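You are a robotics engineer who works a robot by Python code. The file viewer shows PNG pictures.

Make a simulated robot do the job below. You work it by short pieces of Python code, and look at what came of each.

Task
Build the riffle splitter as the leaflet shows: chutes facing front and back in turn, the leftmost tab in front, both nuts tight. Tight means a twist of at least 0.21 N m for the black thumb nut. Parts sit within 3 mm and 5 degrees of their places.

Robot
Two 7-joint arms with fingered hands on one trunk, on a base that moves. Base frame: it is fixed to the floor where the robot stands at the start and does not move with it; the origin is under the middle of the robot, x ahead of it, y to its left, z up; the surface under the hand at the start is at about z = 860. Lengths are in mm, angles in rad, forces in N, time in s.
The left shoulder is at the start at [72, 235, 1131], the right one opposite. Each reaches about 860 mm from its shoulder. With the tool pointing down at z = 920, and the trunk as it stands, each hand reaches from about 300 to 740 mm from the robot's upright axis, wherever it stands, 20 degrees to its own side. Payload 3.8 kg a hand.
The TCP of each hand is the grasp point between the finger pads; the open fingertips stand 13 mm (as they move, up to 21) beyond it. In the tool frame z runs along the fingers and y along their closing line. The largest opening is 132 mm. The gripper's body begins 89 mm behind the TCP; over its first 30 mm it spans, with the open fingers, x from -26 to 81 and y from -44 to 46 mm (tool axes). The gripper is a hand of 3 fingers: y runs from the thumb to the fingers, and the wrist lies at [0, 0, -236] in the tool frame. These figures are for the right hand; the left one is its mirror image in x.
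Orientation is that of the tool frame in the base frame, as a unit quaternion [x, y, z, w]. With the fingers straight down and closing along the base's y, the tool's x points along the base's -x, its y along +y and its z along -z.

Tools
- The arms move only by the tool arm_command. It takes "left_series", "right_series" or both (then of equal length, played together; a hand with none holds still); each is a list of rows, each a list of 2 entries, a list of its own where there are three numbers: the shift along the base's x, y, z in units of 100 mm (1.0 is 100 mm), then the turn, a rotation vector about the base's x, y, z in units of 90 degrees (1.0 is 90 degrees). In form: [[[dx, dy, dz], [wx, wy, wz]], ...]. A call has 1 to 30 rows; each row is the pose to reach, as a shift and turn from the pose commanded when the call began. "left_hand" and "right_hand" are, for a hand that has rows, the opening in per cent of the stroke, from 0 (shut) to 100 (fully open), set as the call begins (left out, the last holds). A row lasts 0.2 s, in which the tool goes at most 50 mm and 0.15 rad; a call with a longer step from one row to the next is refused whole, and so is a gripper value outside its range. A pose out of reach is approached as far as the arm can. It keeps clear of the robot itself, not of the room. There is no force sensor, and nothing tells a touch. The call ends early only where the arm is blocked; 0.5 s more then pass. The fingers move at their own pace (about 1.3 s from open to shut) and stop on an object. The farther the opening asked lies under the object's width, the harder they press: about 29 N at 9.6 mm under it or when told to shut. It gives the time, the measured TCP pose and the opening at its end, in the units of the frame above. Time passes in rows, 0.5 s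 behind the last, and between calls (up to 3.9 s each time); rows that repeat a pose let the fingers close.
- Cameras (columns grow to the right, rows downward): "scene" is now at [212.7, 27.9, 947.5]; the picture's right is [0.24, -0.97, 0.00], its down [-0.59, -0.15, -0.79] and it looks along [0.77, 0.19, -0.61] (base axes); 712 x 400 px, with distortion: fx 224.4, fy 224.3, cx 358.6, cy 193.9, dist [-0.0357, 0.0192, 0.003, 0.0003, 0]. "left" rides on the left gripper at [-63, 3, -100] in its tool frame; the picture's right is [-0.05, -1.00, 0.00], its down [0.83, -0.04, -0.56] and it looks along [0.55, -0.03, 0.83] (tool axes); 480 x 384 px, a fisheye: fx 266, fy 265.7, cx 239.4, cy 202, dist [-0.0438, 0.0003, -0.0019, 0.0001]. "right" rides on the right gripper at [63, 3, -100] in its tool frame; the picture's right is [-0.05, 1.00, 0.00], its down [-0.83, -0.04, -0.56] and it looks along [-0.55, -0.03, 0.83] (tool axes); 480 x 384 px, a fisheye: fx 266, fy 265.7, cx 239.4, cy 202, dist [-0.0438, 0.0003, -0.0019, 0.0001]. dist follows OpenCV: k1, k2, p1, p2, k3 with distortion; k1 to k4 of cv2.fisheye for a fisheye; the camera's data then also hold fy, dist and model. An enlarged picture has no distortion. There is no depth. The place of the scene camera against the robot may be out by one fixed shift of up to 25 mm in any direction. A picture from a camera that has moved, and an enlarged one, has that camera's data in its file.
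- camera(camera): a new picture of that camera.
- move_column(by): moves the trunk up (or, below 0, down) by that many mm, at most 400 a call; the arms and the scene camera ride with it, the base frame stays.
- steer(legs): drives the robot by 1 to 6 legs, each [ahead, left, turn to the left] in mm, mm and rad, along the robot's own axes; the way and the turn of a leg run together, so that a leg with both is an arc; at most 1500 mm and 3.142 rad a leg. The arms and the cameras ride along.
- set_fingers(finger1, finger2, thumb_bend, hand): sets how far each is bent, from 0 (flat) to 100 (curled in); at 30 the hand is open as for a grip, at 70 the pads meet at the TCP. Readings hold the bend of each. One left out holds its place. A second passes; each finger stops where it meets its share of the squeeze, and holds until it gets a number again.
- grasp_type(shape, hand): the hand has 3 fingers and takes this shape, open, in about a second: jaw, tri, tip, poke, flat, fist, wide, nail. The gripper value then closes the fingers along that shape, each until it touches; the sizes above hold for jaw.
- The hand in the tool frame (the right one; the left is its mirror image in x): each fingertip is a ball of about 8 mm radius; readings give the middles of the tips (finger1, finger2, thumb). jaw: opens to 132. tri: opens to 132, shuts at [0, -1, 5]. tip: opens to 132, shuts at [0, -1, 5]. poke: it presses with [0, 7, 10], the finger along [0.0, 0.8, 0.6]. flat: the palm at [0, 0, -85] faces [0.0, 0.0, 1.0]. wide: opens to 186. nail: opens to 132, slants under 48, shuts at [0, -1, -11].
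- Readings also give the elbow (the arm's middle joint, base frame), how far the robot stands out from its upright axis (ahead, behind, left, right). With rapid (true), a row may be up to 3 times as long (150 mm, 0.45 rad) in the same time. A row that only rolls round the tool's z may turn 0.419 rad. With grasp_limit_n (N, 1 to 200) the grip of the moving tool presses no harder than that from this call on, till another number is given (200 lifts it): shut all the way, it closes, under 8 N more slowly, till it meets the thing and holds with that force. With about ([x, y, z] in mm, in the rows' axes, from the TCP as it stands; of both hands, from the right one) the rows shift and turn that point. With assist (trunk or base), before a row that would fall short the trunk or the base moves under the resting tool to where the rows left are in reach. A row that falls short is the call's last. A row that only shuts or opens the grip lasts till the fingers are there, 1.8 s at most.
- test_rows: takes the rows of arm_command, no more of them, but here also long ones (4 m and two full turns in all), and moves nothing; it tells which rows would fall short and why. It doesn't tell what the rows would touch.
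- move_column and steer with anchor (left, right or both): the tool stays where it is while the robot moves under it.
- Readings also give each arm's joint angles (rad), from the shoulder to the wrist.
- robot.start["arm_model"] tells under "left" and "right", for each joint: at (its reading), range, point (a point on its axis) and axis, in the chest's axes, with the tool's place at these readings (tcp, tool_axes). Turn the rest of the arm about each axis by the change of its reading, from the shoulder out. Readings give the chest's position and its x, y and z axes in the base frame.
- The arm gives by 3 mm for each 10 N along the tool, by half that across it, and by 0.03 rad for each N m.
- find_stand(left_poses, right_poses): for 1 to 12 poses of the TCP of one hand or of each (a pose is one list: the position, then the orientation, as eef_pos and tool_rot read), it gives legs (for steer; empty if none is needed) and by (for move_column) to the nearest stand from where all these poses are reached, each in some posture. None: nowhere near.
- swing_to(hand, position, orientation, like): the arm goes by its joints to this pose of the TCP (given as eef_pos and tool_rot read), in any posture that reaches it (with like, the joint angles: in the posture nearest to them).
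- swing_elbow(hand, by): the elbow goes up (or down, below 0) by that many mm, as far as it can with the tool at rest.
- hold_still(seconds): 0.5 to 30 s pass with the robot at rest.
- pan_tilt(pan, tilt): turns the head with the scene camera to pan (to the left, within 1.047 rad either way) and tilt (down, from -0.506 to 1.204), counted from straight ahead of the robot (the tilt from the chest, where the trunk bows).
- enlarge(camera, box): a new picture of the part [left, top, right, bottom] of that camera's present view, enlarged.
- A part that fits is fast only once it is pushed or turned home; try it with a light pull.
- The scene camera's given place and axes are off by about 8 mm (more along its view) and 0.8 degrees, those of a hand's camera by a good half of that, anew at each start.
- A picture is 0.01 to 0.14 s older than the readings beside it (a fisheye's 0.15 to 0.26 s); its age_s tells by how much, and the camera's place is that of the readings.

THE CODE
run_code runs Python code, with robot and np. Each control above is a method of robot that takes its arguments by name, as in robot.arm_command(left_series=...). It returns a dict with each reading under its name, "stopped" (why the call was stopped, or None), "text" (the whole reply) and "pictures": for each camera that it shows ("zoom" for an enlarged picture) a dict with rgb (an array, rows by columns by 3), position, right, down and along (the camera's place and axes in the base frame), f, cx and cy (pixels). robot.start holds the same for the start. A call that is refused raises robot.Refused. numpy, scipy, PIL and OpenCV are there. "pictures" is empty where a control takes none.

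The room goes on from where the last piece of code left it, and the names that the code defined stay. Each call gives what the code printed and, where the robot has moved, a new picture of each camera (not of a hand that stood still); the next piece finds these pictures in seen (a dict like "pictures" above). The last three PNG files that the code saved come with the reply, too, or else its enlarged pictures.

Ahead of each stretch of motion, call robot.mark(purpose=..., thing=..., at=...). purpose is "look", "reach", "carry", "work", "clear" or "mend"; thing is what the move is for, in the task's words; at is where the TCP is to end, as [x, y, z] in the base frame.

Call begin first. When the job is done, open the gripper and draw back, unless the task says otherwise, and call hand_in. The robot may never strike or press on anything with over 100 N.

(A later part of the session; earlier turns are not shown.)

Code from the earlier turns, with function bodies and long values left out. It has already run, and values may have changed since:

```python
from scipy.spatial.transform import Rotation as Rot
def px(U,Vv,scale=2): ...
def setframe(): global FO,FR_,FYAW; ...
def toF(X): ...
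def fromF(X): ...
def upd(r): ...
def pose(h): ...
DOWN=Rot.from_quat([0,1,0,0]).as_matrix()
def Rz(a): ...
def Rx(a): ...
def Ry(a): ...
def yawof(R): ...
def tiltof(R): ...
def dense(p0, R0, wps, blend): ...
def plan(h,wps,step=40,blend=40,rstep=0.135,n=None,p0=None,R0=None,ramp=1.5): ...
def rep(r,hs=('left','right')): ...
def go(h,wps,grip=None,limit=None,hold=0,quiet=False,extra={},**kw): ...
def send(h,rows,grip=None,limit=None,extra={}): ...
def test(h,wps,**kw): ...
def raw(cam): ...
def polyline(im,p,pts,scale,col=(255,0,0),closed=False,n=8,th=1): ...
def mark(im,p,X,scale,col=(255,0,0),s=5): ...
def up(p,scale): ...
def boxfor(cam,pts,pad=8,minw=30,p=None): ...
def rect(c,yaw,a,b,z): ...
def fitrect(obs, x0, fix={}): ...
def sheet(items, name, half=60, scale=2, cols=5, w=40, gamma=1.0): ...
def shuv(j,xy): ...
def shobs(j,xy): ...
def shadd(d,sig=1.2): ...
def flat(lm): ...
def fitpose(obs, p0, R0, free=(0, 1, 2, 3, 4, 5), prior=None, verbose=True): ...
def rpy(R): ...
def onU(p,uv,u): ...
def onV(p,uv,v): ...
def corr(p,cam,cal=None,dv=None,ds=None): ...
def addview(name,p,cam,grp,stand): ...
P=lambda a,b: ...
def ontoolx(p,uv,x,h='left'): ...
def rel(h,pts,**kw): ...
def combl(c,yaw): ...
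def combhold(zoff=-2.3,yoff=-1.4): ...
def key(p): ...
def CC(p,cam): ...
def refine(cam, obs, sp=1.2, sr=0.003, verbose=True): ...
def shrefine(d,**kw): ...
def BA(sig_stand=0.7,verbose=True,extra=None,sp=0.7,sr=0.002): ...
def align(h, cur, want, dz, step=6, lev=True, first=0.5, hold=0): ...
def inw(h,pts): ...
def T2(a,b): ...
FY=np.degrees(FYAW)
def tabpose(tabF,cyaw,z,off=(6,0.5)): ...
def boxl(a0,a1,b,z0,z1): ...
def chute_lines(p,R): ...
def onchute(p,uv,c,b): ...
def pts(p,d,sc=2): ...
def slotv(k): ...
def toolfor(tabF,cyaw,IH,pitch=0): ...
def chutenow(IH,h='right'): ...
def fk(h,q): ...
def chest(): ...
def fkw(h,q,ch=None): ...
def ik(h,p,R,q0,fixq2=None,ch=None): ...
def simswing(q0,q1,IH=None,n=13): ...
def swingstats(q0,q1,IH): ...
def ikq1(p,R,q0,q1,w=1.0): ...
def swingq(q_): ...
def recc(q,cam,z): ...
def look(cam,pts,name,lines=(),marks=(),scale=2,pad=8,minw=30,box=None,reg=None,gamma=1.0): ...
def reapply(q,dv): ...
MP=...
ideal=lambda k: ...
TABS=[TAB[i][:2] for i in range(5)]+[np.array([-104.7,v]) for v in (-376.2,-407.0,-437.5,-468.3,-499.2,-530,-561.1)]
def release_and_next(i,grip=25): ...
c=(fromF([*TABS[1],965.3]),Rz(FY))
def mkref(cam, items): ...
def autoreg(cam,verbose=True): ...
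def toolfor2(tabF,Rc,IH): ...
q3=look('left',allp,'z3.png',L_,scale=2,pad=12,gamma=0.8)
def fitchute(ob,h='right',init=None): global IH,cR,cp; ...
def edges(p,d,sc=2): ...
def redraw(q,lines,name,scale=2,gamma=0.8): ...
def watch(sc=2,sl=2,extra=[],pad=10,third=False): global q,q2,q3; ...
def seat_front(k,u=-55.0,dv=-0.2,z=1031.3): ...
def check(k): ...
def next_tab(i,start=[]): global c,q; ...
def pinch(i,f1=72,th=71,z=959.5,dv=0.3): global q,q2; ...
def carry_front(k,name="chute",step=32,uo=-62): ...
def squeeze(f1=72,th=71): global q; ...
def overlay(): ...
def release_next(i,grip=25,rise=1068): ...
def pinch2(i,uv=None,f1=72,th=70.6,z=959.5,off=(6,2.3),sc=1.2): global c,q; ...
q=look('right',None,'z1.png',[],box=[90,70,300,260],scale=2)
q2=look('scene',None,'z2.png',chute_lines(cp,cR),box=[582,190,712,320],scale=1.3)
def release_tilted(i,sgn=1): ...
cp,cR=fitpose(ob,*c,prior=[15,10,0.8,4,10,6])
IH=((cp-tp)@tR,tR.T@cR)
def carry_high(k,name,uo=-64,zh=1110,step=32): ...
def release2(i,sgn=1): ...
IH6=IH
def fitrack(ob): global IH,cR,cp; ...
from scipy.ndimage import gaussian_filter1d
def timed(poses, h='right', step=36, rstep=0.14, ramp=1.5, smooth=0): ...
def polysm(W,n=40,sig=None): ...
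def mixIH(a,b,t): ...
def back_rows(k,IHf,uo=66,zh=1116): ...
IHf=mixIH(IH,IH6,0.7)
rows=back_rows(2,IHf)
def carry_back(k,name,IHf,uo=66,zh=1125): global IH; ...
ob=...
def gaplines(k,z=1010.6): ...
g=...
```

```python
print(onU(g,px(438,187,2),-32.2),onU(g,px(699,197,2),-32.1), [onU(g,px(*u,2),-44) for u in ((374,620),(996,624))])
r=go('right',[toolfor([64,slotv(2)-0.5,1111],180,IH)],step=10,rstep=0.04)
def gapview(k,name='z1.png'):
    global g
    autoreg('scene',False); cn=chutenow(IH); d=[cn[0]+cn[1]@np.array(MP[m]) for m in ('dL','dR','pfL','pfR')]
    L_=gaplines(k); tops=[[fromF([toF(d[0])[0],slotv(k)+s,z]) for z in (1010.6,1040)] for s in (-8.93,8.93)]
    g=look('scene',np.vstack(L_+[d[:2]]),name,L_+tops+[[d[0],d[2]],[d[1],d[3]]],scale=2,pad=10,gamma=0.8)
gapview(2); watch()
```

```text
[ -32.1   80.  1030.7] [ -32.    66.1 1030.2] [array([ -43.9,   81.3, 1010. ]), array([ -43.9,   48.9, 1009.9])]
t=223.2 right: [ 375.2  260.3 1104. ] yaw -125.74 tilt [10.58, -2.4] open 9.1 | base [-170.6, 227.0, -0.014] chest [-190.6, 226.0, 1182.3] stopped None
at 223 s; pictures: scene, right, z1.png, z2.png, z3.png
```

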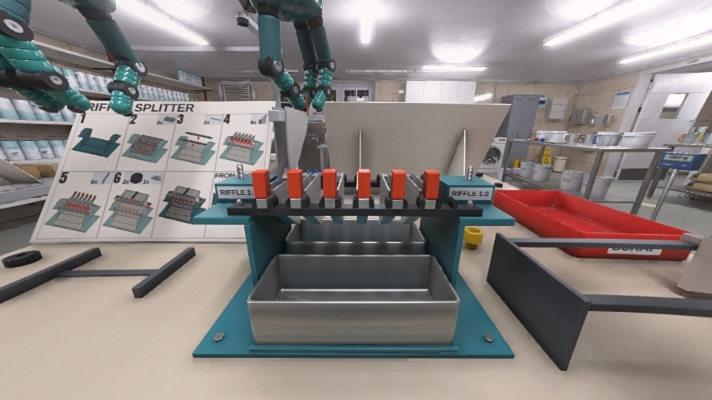

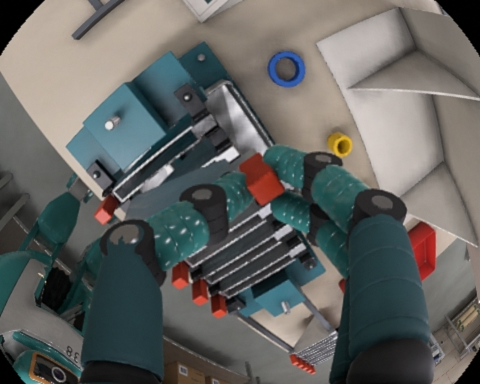

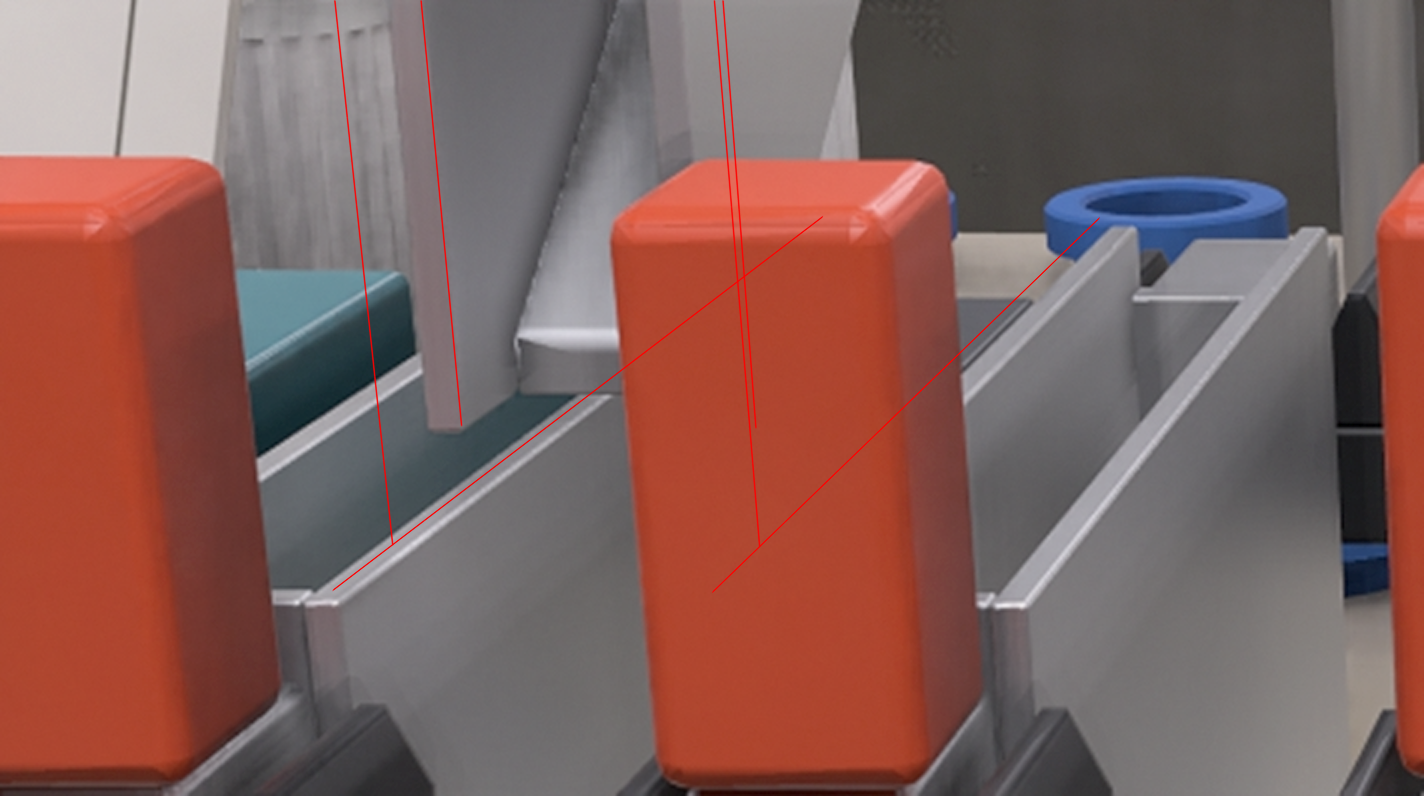

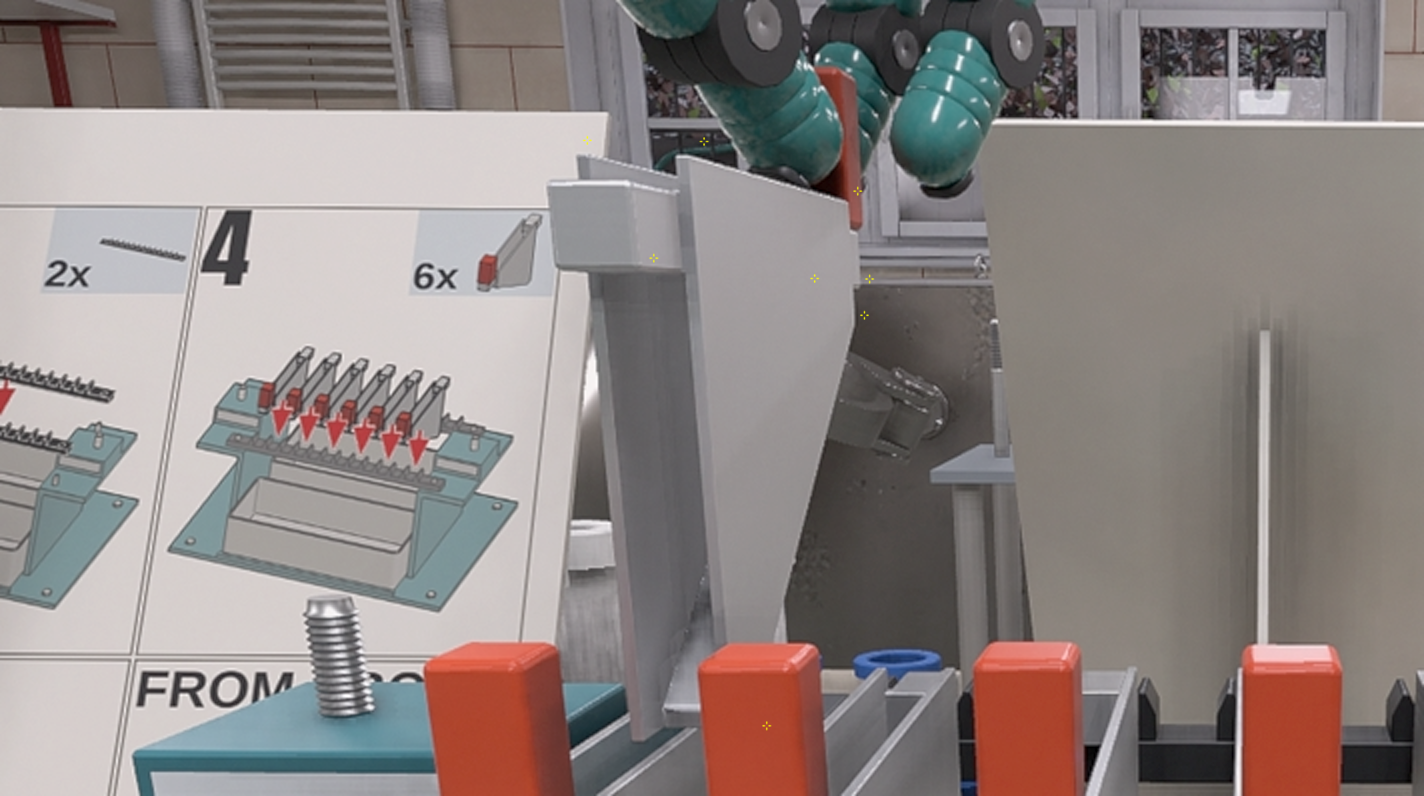

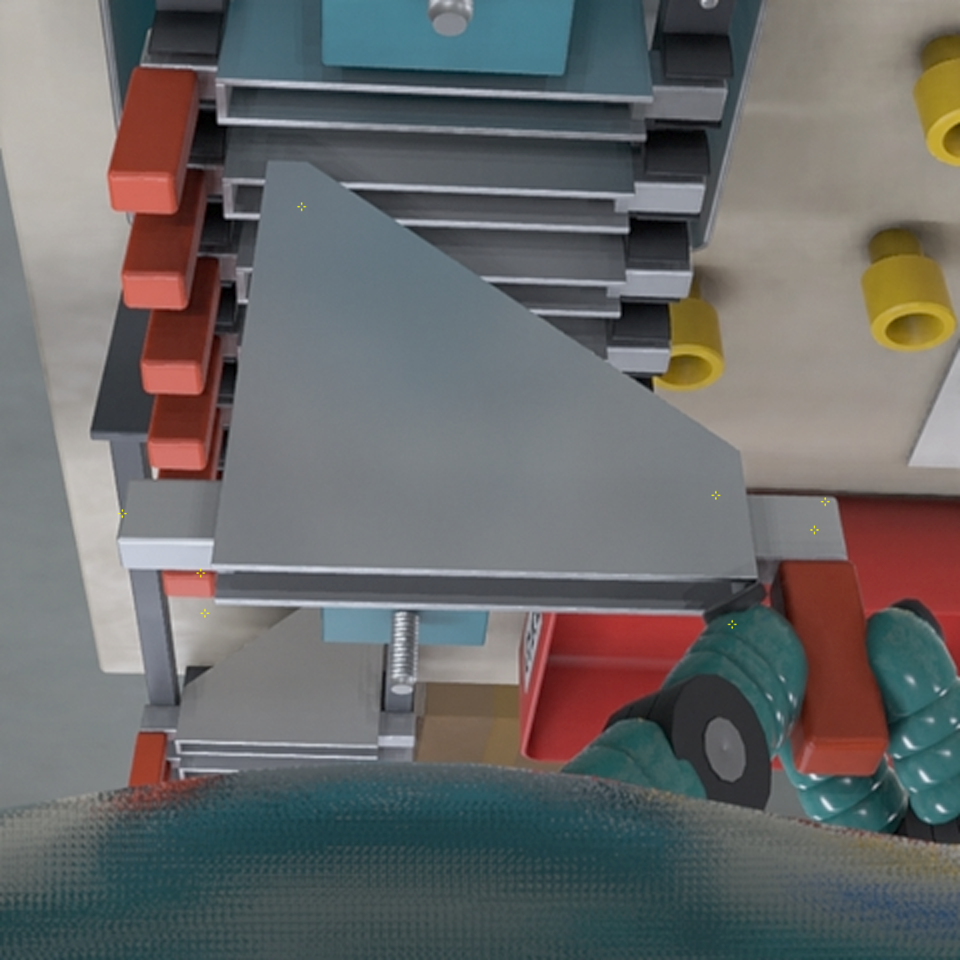

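```python
ob=pts(q2,{'flTR':(548,184),'flTL':(630,185),'flBR':(555,270),'flBL':(638,271),'pfR':(577,156),'pfL':(690,157),'dR':(633,741),'pnL':(848,203),'pbL':(854,325)})+pts(g,{'dR':(428,431)})+pts(q3,{'dR':(267,161),'dnR':(308,162),'pbR':(739,449),'pnR':(758,580),'pfR':(212,569),'pfL':(215,605),'flBR':(128,481),'flTR':(118,539),'flTL':(121,568),'nlBR':(836,496)})
def report(k):
    print('slot',round(slotv(k),1),{n:((toF(cp+cR@np.array(MP[a]))+toF(cp+cR@np.array(MP[b])))/2).round(1).tolist() for n,a,b in (('deep','dL','dR'),('far top','pfL','pfR'),('near','pbL','pbR'))})
fitchute(ob); report(2); print(onU(g,px(428,431,2),toF(cp+cR@np.array(MP['dR']))[0]))
```

```text
res [-0.7 -0.4 -0.5 -0.9 -0.5 -0.5 -0.4 -0.8 -0.8 -0.6 -0.6 -0.9  0.2 -0.3 -0.7 -0.9 -0.5 -1.   0.2 -0.4  1.2  0.6  1.   0.7  0.5  0.3  0.7  0.4  0.9  0.2  0.3
  0.1  1.   0.1  0.6 -0.3  0.5  0.   0.5  0.4]
tab [  65.2   72.2 1111.1] rpy [-0.07, -0.43, 179.99] in hand [ 6.5 11.  -4.8]
slot 72.7 {'deep': [-34.3, 72.3, 1015.8], 'far top': [-33.6, 72.3, 1090.8], 'near': [53.9, 72.3, 1069.9]}
[ -34.2   79.9 1015.8]
at 223 s; pictures: none, as the robot has not moved
```

```python
r=go('right',[toolfor([63.5,72.0,1093],180,IH)],step=8); print(r['right_fingertips']); gapview(2)
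```

```text
t=224.3 right: [ 374.6  261.7 1087.1] yaw -125.84 tilt [11.04, -2.3] open 9.1 | base [-170.6, 227.0, -0.014] chest [-190.6, 226.0, 1182.3] stopped None  
[[11.9, 17.4, 7.3], [-12.0, 21.5, 5.0], [0.4, -3.3, 2.1]]
at 224 s; pictures: scene, right, z1.png
```

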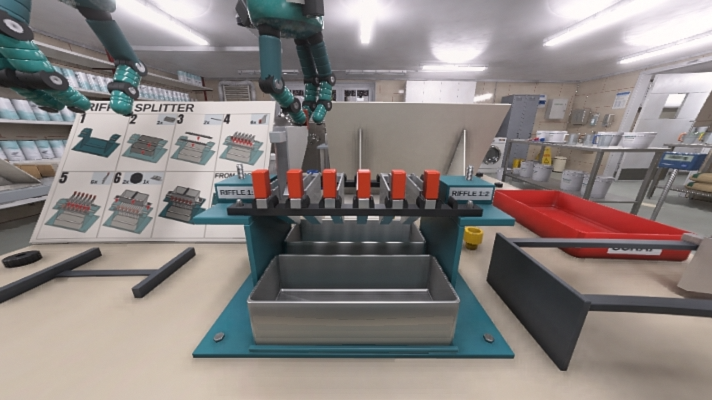

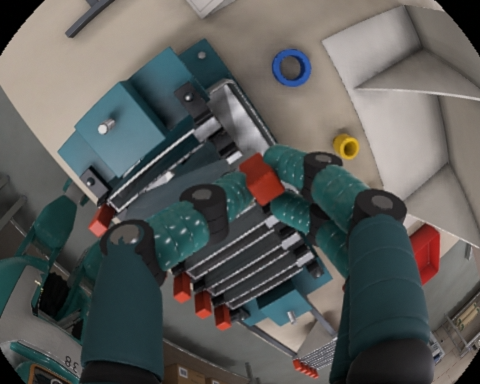

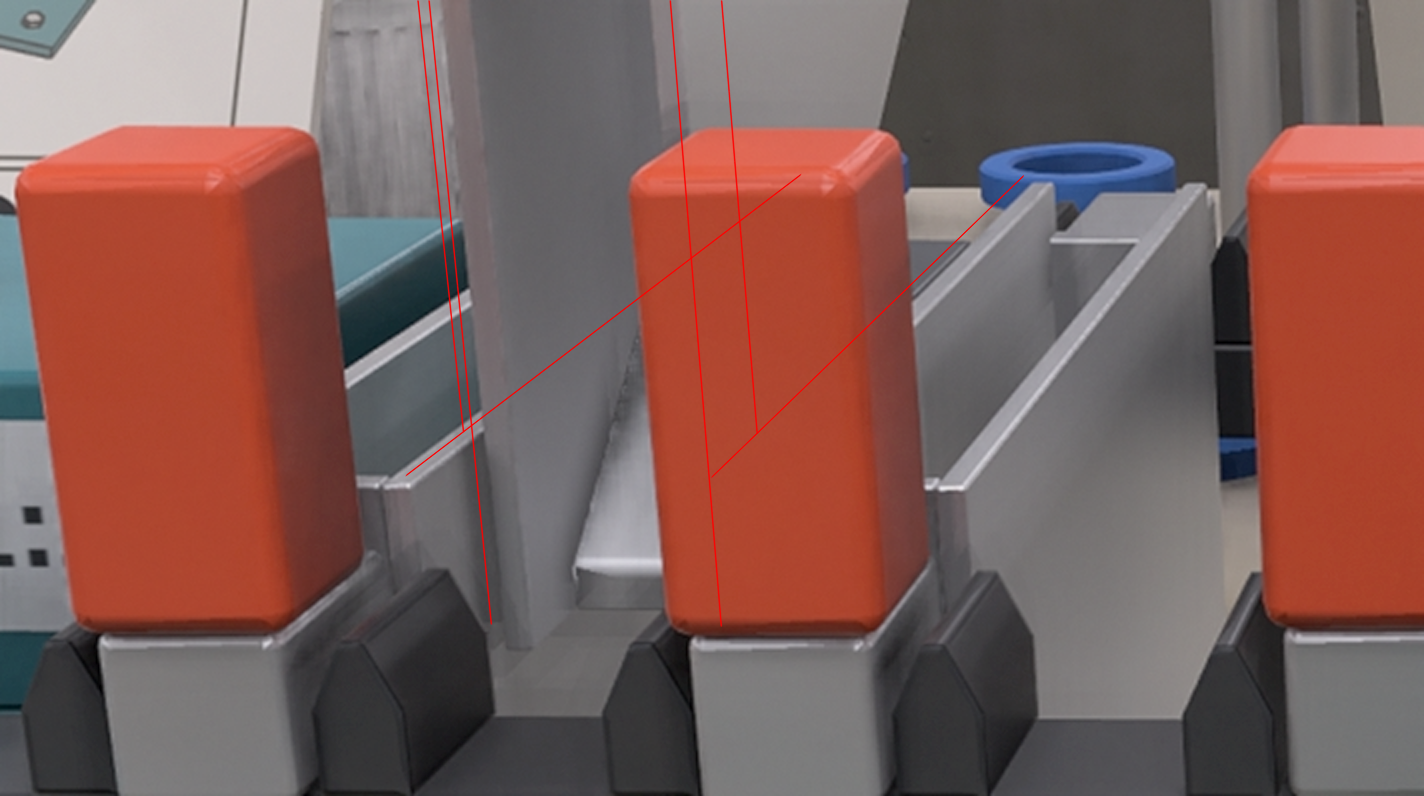

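```python
r=rel('right',[(-4,-0.8,-29),(-8,-0.8,-44),(-8.4,-0.8,-60.5)],step=9,blend=3); print(r['right_fingertips']); check(2)
```

```text
t=225.3 right: [ 364.9  259.9 1024.2] yaw -125.84 tilt [11.04, -2.3] open 9.1 | base [-170.6, 227.0, -0.014] chest [-190.3, 227.0, 1184.4] stopped None  
F [  43.3   70.7 1024.2]
[[11.9, 17.4, 7.3], [-12.0, 21.5, 5.0], [0.4, -3.3, 2.1]]
at 225 s; pictures: scene, right, z1.png
```

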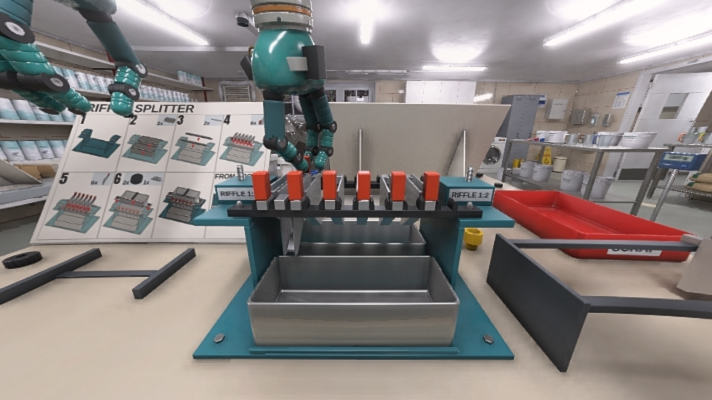

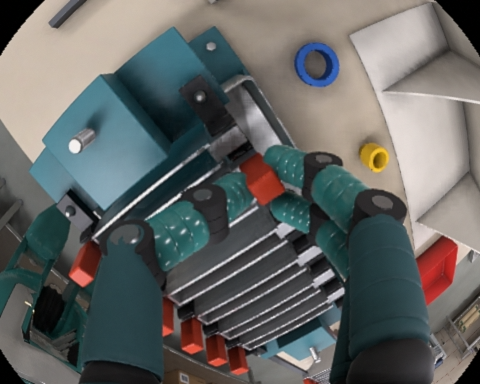

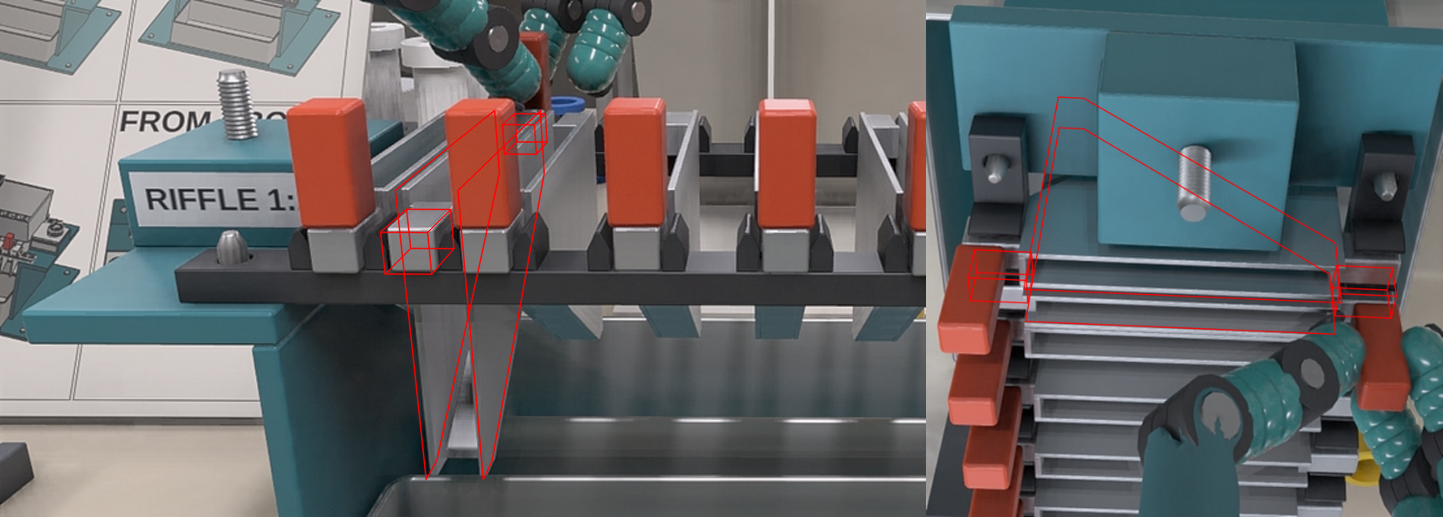

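```python
def release_back(i):
    global c,q
    tp,tR=pose('right'); robot.mark(purpose="clear", thing="chute", at=[float(tp[0]),float(tp[1]),1068])
    r=upd(robot.set_fingers(finger1=59,hand='right')); print(r['right_fingertips'])
    tp,tR=pose('right'); f=toF(tp); y0=yawof(tR); tiltv=Rot.from_matrix(tR@(Rz(y0)@DOWN).T).as_rotvec()
    if i is None: return
    p,R=tabpose(TABS[i],0,983,off=(6,0)); e=toF(p); dy=(yawof(R)-y0)%360
    pg,_=tabpose(TABS[i],0,961); robot.mark(purpose="reach", thing="next chute", at=[float(x) for x in pg])
    W=[[f[0],f[1],f[2],0,1],[f[0]-2,f[1],f[2]+12,0,1],[f[0]-2,f[1],1060,0,1],[f[0]-8,f[1]-25,1078,0.12*dy,0.7],[-45,min(-175,f[1]-110),1076,0.52*dy,0],[e[0],e[1]+12,1040,0.93*dy,0],[e[0],e[1],1003,dy,0],[e[0],e[1],e[2],dy,0]]
    D=polysm(W); rows=timed([(fromF(d[:3]),Rot.from_rotvec(tiltv*d[4]).as_matrix()@Rz(y0+d[3])@DOWN) for d in D],step=42,rstep=0.147,ramp=1.5)
    rows=[[(np.array(rows[0][0])*0.3).tolist(),[0,0,0]]]+rows
    r=send('right',rows,grip=19); rep(r,('right',)); print(len(rows),rows[:3])
    c=(fromF([*TABS[i],965.3]),Rz(FY)); q=look('right',None,'z2.png',chute_lines(*c)[:1],box=[190,110,290,200],scale=1.2)
release_back(7); check(2)
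```

```text
[[12.2, 24.2, 7.3], [-12.0, 21.5, 5.0], [0.0, -4.5, 4.3]]
t=232.3 right: [ 175.1 -229.4  982.3] yaw 55.95 tilt [0.0, 0.0] open 24.1 | base [-170.6, 227.0, -0.014] chest [-189.7, 226.6, 1182.7] stopped None  
26 [[[-0.004344, 0.000402, 0.026976], [0, 0, 0]], [[-0.01448, 0.00134, 0.08992], [-0.0, -0.0, 0.0]], [[-0.02736, -0.02005, 0.32822], [-0.00343, 0.0043, 0.02139]]]
at 232 s; pictures: scene, right, z2.png, z1.png
```

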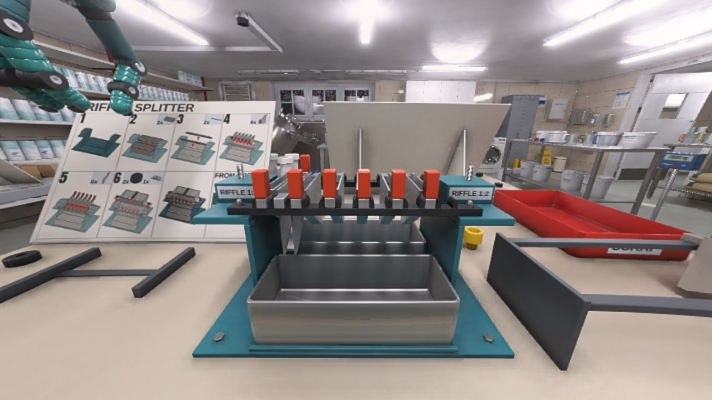

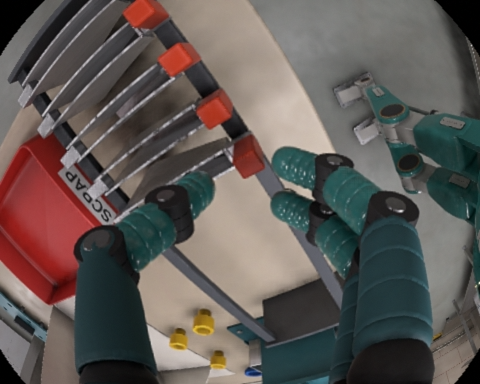

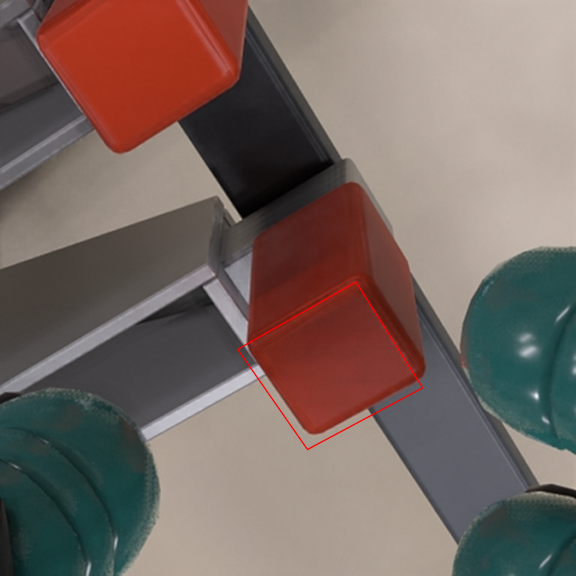

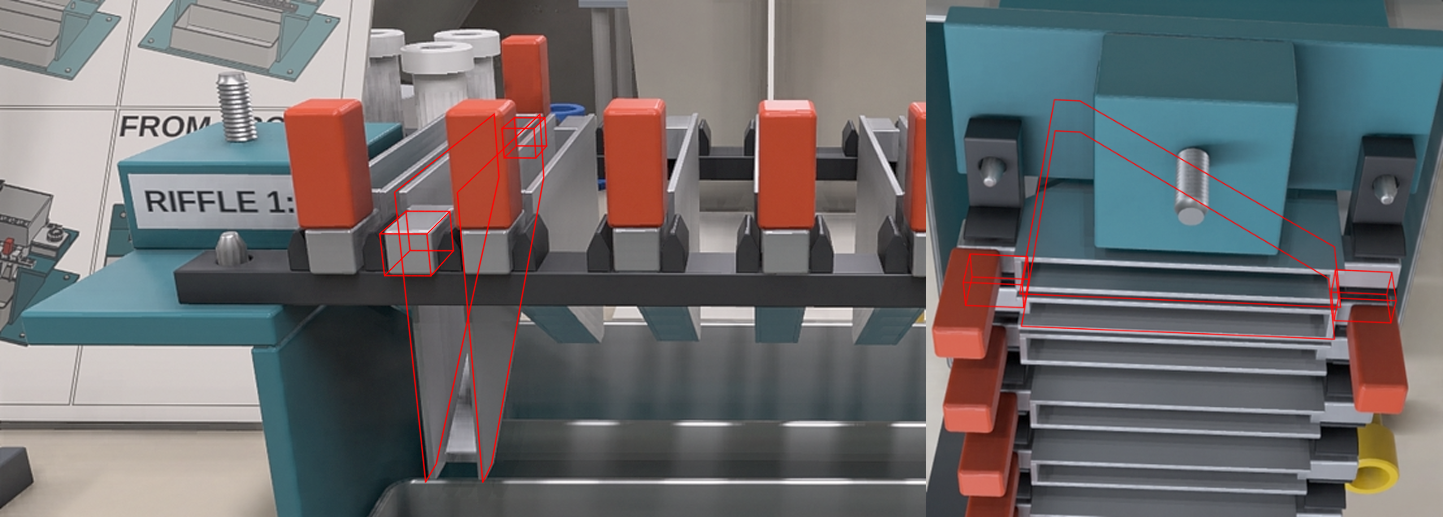

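```python
IH7=IH
r=pinch2(7,(336,357),th=71,z=961.3,off=(6,0))
```

```text
tab seen at [-105.7 -438.2] listed [-104.7 -437.5]
t=233.1 right: [ 173.5 -228.   962.5] yaw 56.31 tilt [-0.11, 0.2] open 24.1 | base [-170.6, 227.0, -0.014] chest [-189.7, 226.4, 1182.7] stopped None  
t=234.4 right: [ 173.3 -227.9  962.8] yaw 56.31 tilt [-0.26, 0.25] open 9.3 | base [-170.6, 227.0, -0.014] chest [-189.8, 226.5, 1182.7] stopped None  
[[12.4, 15.4, 6.8], [-11.9, 19.8, 5.1], [0.3, -5.6, 2.9]] [65.0, 62.0, 72.0] tips apart 24.5
at 234 s; pictures: scene, right, z1.png
```

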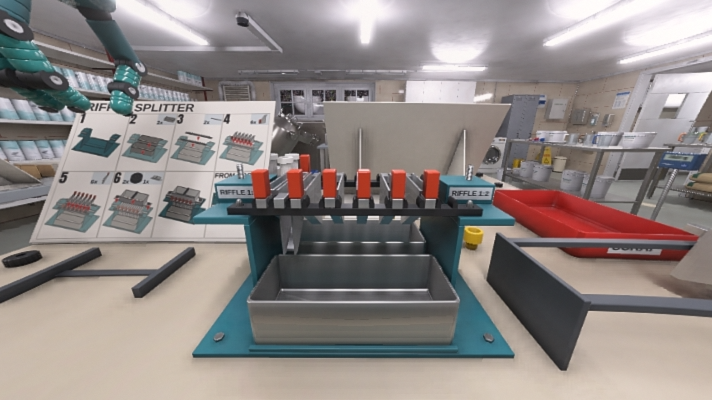

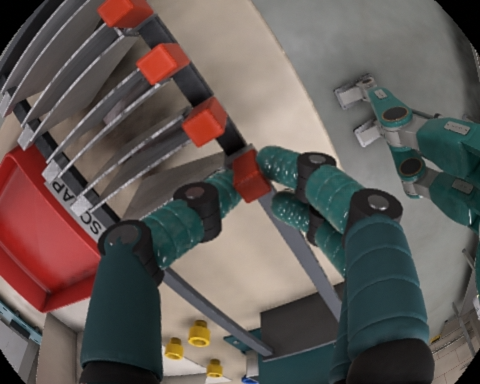

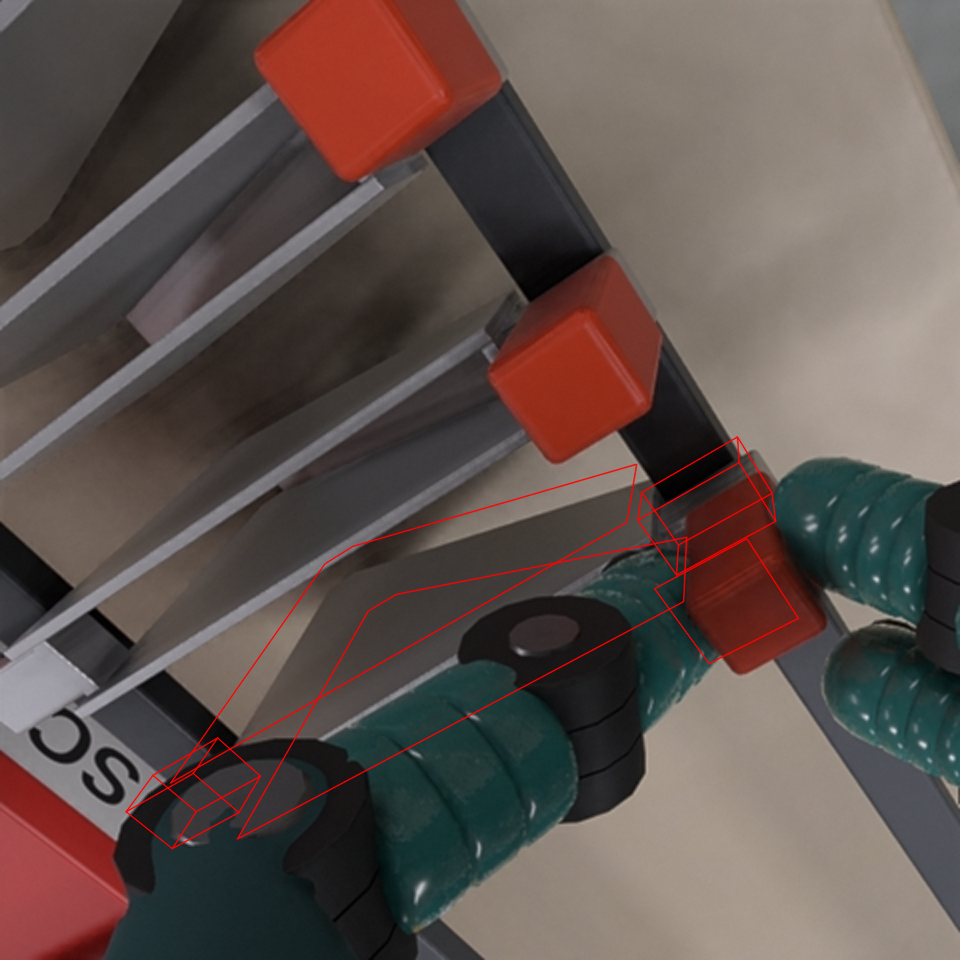

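```python
fitrack(pts(q,{'tNR':(782,537),'tNL':(831,626),'tFL':(738,678),'tFR':(684,592),'pbR':(650,483),'dnR':(362,574),'dR':(329,594)}))
carry_back(4,"chute 8 (tab at the back)",IH7,uo=65,zh=1120); gapview(4)
```

```text
res [-0.7 -0.5  0.3 -0.2  0.8  0.2 -0.5  0.2  0.3  0.6 -0.3 -0.6  0.2  0.3 -0.2  0.3  0.1  0.4 -0.4  0.1]
tab [-108.4 -435.6  965.4] rpy [1.19, -2.4, 0.43] in hand [ 5.3  3.7 -2.6]
t=240.1 right: [ 372.7  230.  1109.3] yaw -125.94 tilt [10.84, -2.41] open 9.2 | base [-170.6, 227.0, -0.014] chest [-189.9, 226.4, 1183.0] stopped None  
27 [[11.9, 17.0, 7.5], [-11.9, 19.8, 5.1], [0.4, -3.0, -0.4]] [2.215, 0.478, -1.81, 1.117, 2.086, -1.358, 1.581]
at 240 s; pictures: scene, right, z2.png, z3.png, z1.png
```

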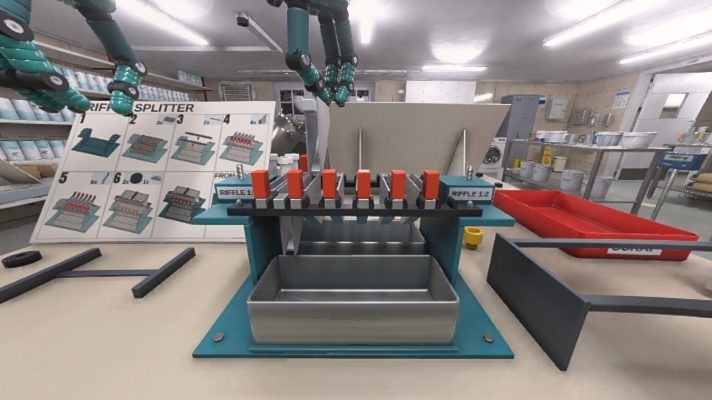

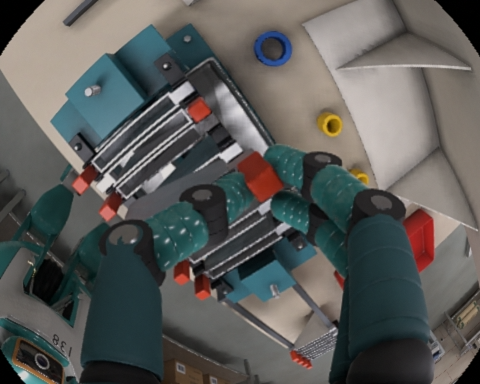

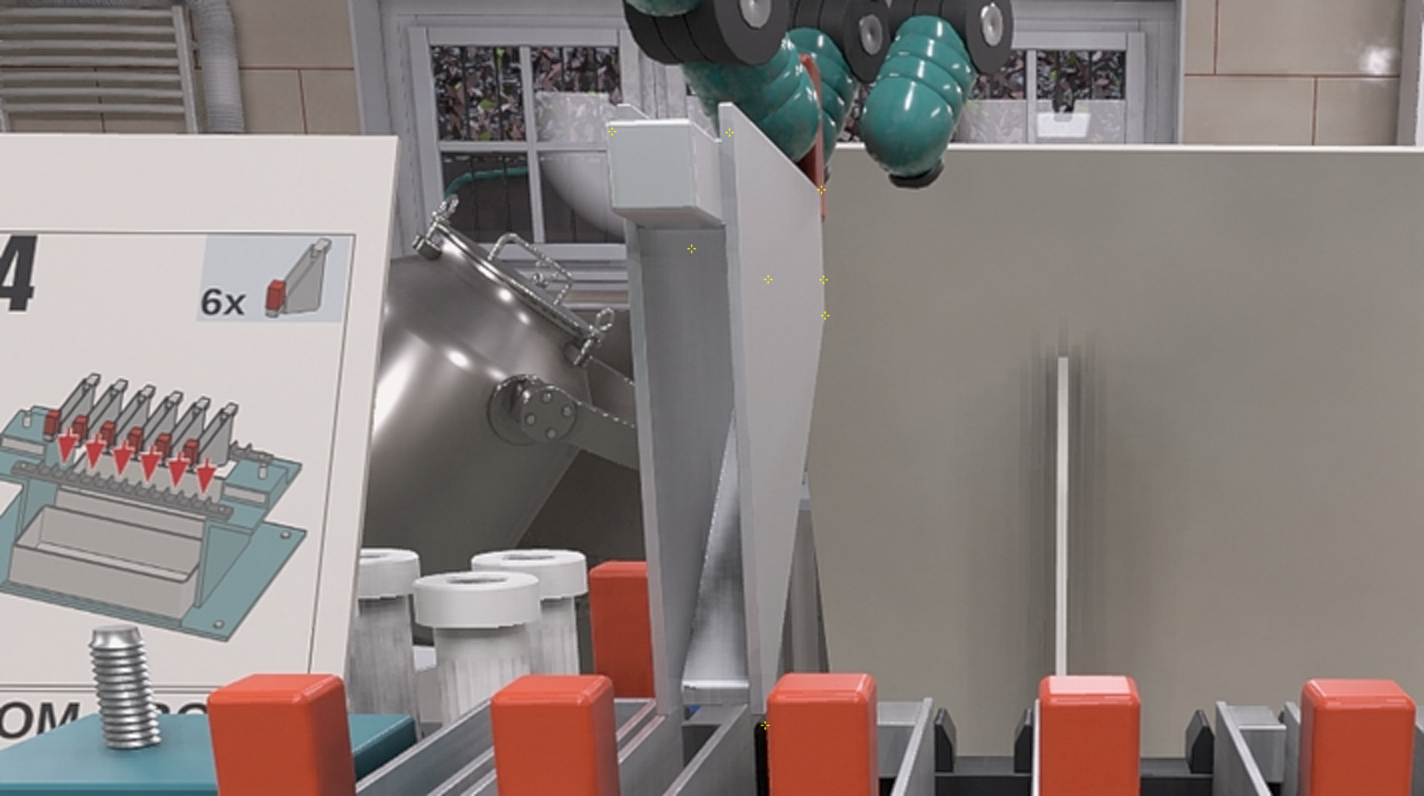

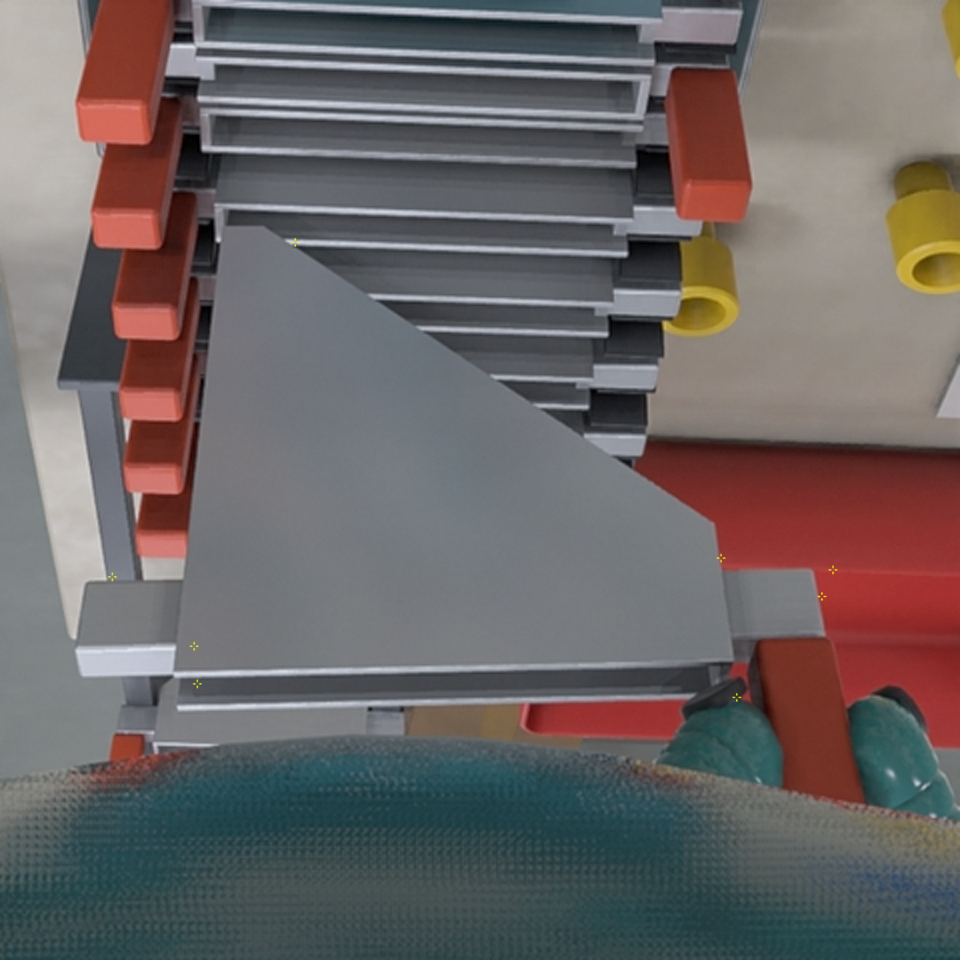

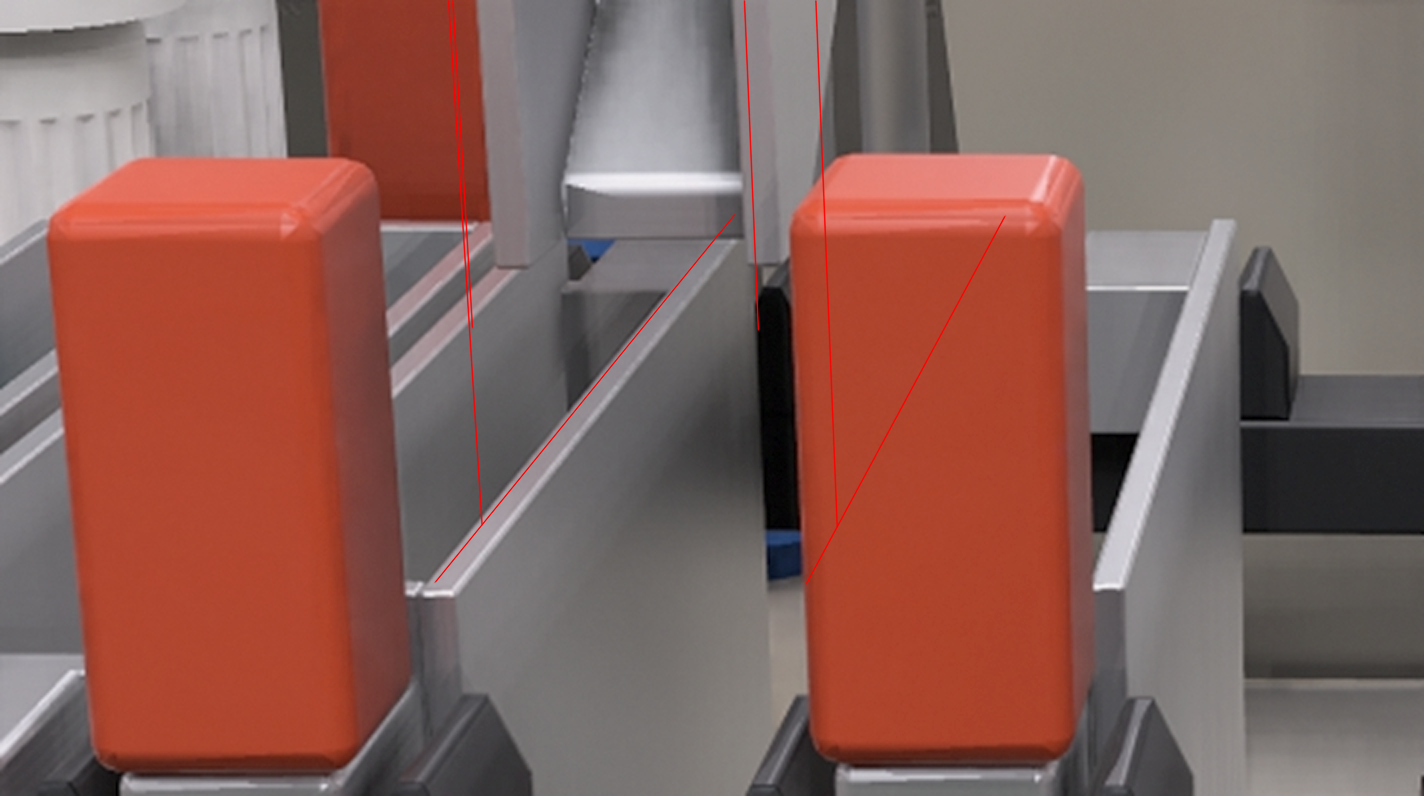

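```python
def fitback(k,s,gg,l,nb):
    global IH,cp,cR,VG
    ob=pts(q2,s)+pts(g,gg)+pts(q3,l); fitchute(ob)
    # put the lateral place on the scene camera's own measure
    dv=np.mean([onU(g,px(*u,2),toF(cp+cR@np.array(MP[n]))[0])[1]-toF(cp+cR@np.array(MP[n]))[1] for n,u in gg.items()])
    cp=cp+FR_@[0,dv,0]; tp,tR=pose('right'); IH=((cp-tp)@tR,tR.T@cR); report(k)
    e=[onU(g,px(*u,2),-44)[1]-(slotv(kk)+sg*7.1) for kk,sg,u in nb]; VG=slotv(k)+np.mean(e); print('dv',round(dv,2),'neighbours off',np.round(e,2),'gap middle',round(VG,2))
fitback(4,{'flTR':(608,123),'flTL':(692,123),'flBR':(611,208),'flBL':(696,208),'pfR':(618,104),'pfL':(733,103),'dR':(658,713),'dL':(762,712),'pnL':(820,193),'pbL':(824,315)},{'dR':(497,267),'dL':(783,264)},
 {'dR':(223,226),'dnR':(264,226),'pbR':(714,523),'pnR':(733,664),'pfR':(173,674),'pfL':(178,711),'flBR':(86,581),'flTR':(76,647),'flTL':(81,675),'nlBR':(813,570)},[(3,-1,(455,596)),(5,-1,(1125,589))])
```

```text
res [-0.8  0.1 -0.5 -0.6 -0.1  0.1  0.1 -0.3 -0.7 -0.1 -0.5 -0.6  0.7  0.7  1.1  0.1 -0.9 -0.7 -0.2 -0.5  0.5  0.5  0.7  0.2  0.7  0.2  0.5  0.6  0.2  0.1  0.1
  0.4 -0.2  0.3 -0.4  0.2 -0.  -0.1 -0.3 -0.2 -0.2 -0.1  0.2  0.4]
tab [  63.9   42.  1116.3] rpy [0.78, -2.31, -179.57] in hand [ 5.9  9.5 -4.9]
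slot 40.6 {'deep': [-38.7, 39.9, 1024.4], 'far top': [-35.5, 41.0, 1099.3], 'near': [51.2, 41.3, 1075.5]}
dv 0.02 neighbours off [-0.9 -1.2] gap middle 39.58
at 240 s; pictures: none, as the robot has not moved
```

```python
def enter(k):
    r=go('right',[toolfor([63.5,VG,1113],180,IH),toolfor([63,VG,1095],180,IH)],step=7,rstep=0.03,blend=2); print(r['right_fingertips']); gapview(k)
enter(4)
```

```text
t=241.6 right: [ 370.6  227.1 1088.7] yaw -126.41 tilt [13.13, -1.78] open 9.2 | base [-170.6, 227.0, -0.014] chest [-190.9, 226.4, 1183.5] stopped None  
[[11.9, 17.0, 7.5], [-11.9, 19.8, 5.1], [0.4, -3.0, -0.4]]
at 242 s; pictures: scene, right, z1.png
```

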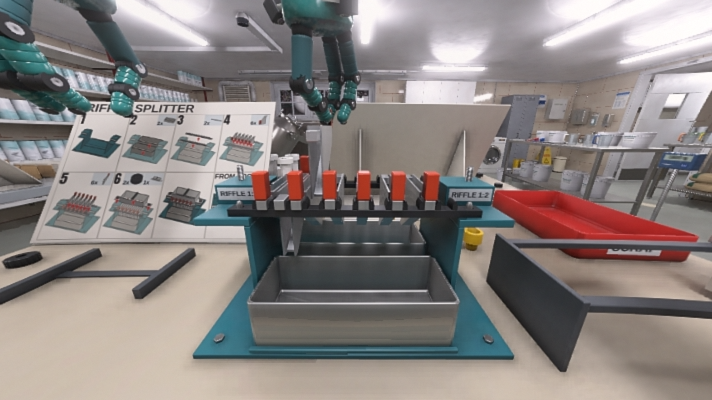

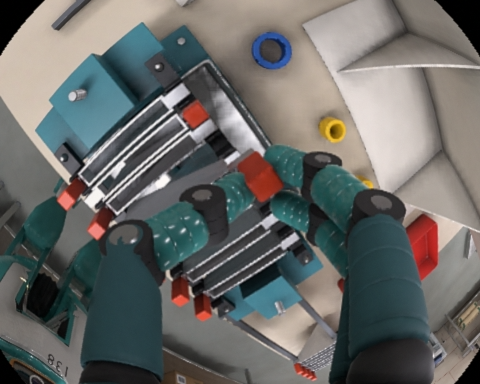

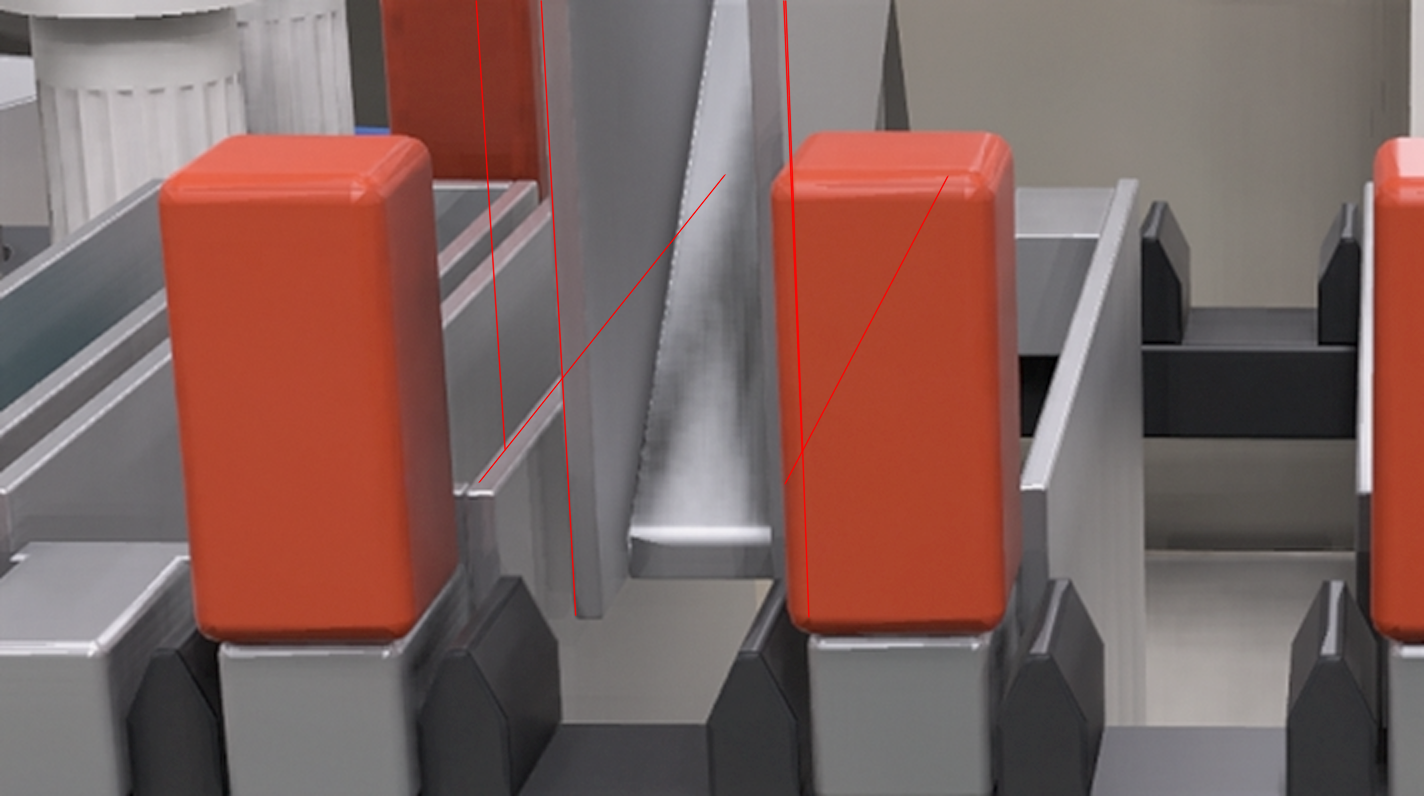

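```python
def seat_back(k,dv=0.2,u=54.8,z=1031.3):
    v=VG+dv
    r=go('right',[toolfor([59,v,1064],180,IH),toolfor([u+0.4,v,1049],180,IH),toolfor([u,v,z],180,IH)],step=9,blend=3); print(r['right_fingertips']); check(k)
print(toF(chutenow(IH)[0])); seat_back(4)
```

```text
[  61.7   38.7 1096.1]
t=243.8 right: [ 364.5  229.5 1024.8] yaw -126.41 tilt [13.13, -1.78] open 9.3 | base [-170.7, 227.0, -0.014] chest [-191.5, 225.5, 1183.8] stopped None  
[[12.3, 17.5, 8.2], [-11.9, 19.8, 5.1], [-0.2, -1.8, 0.6]]
at 244 s; pictures: scene, right, z1.png
```

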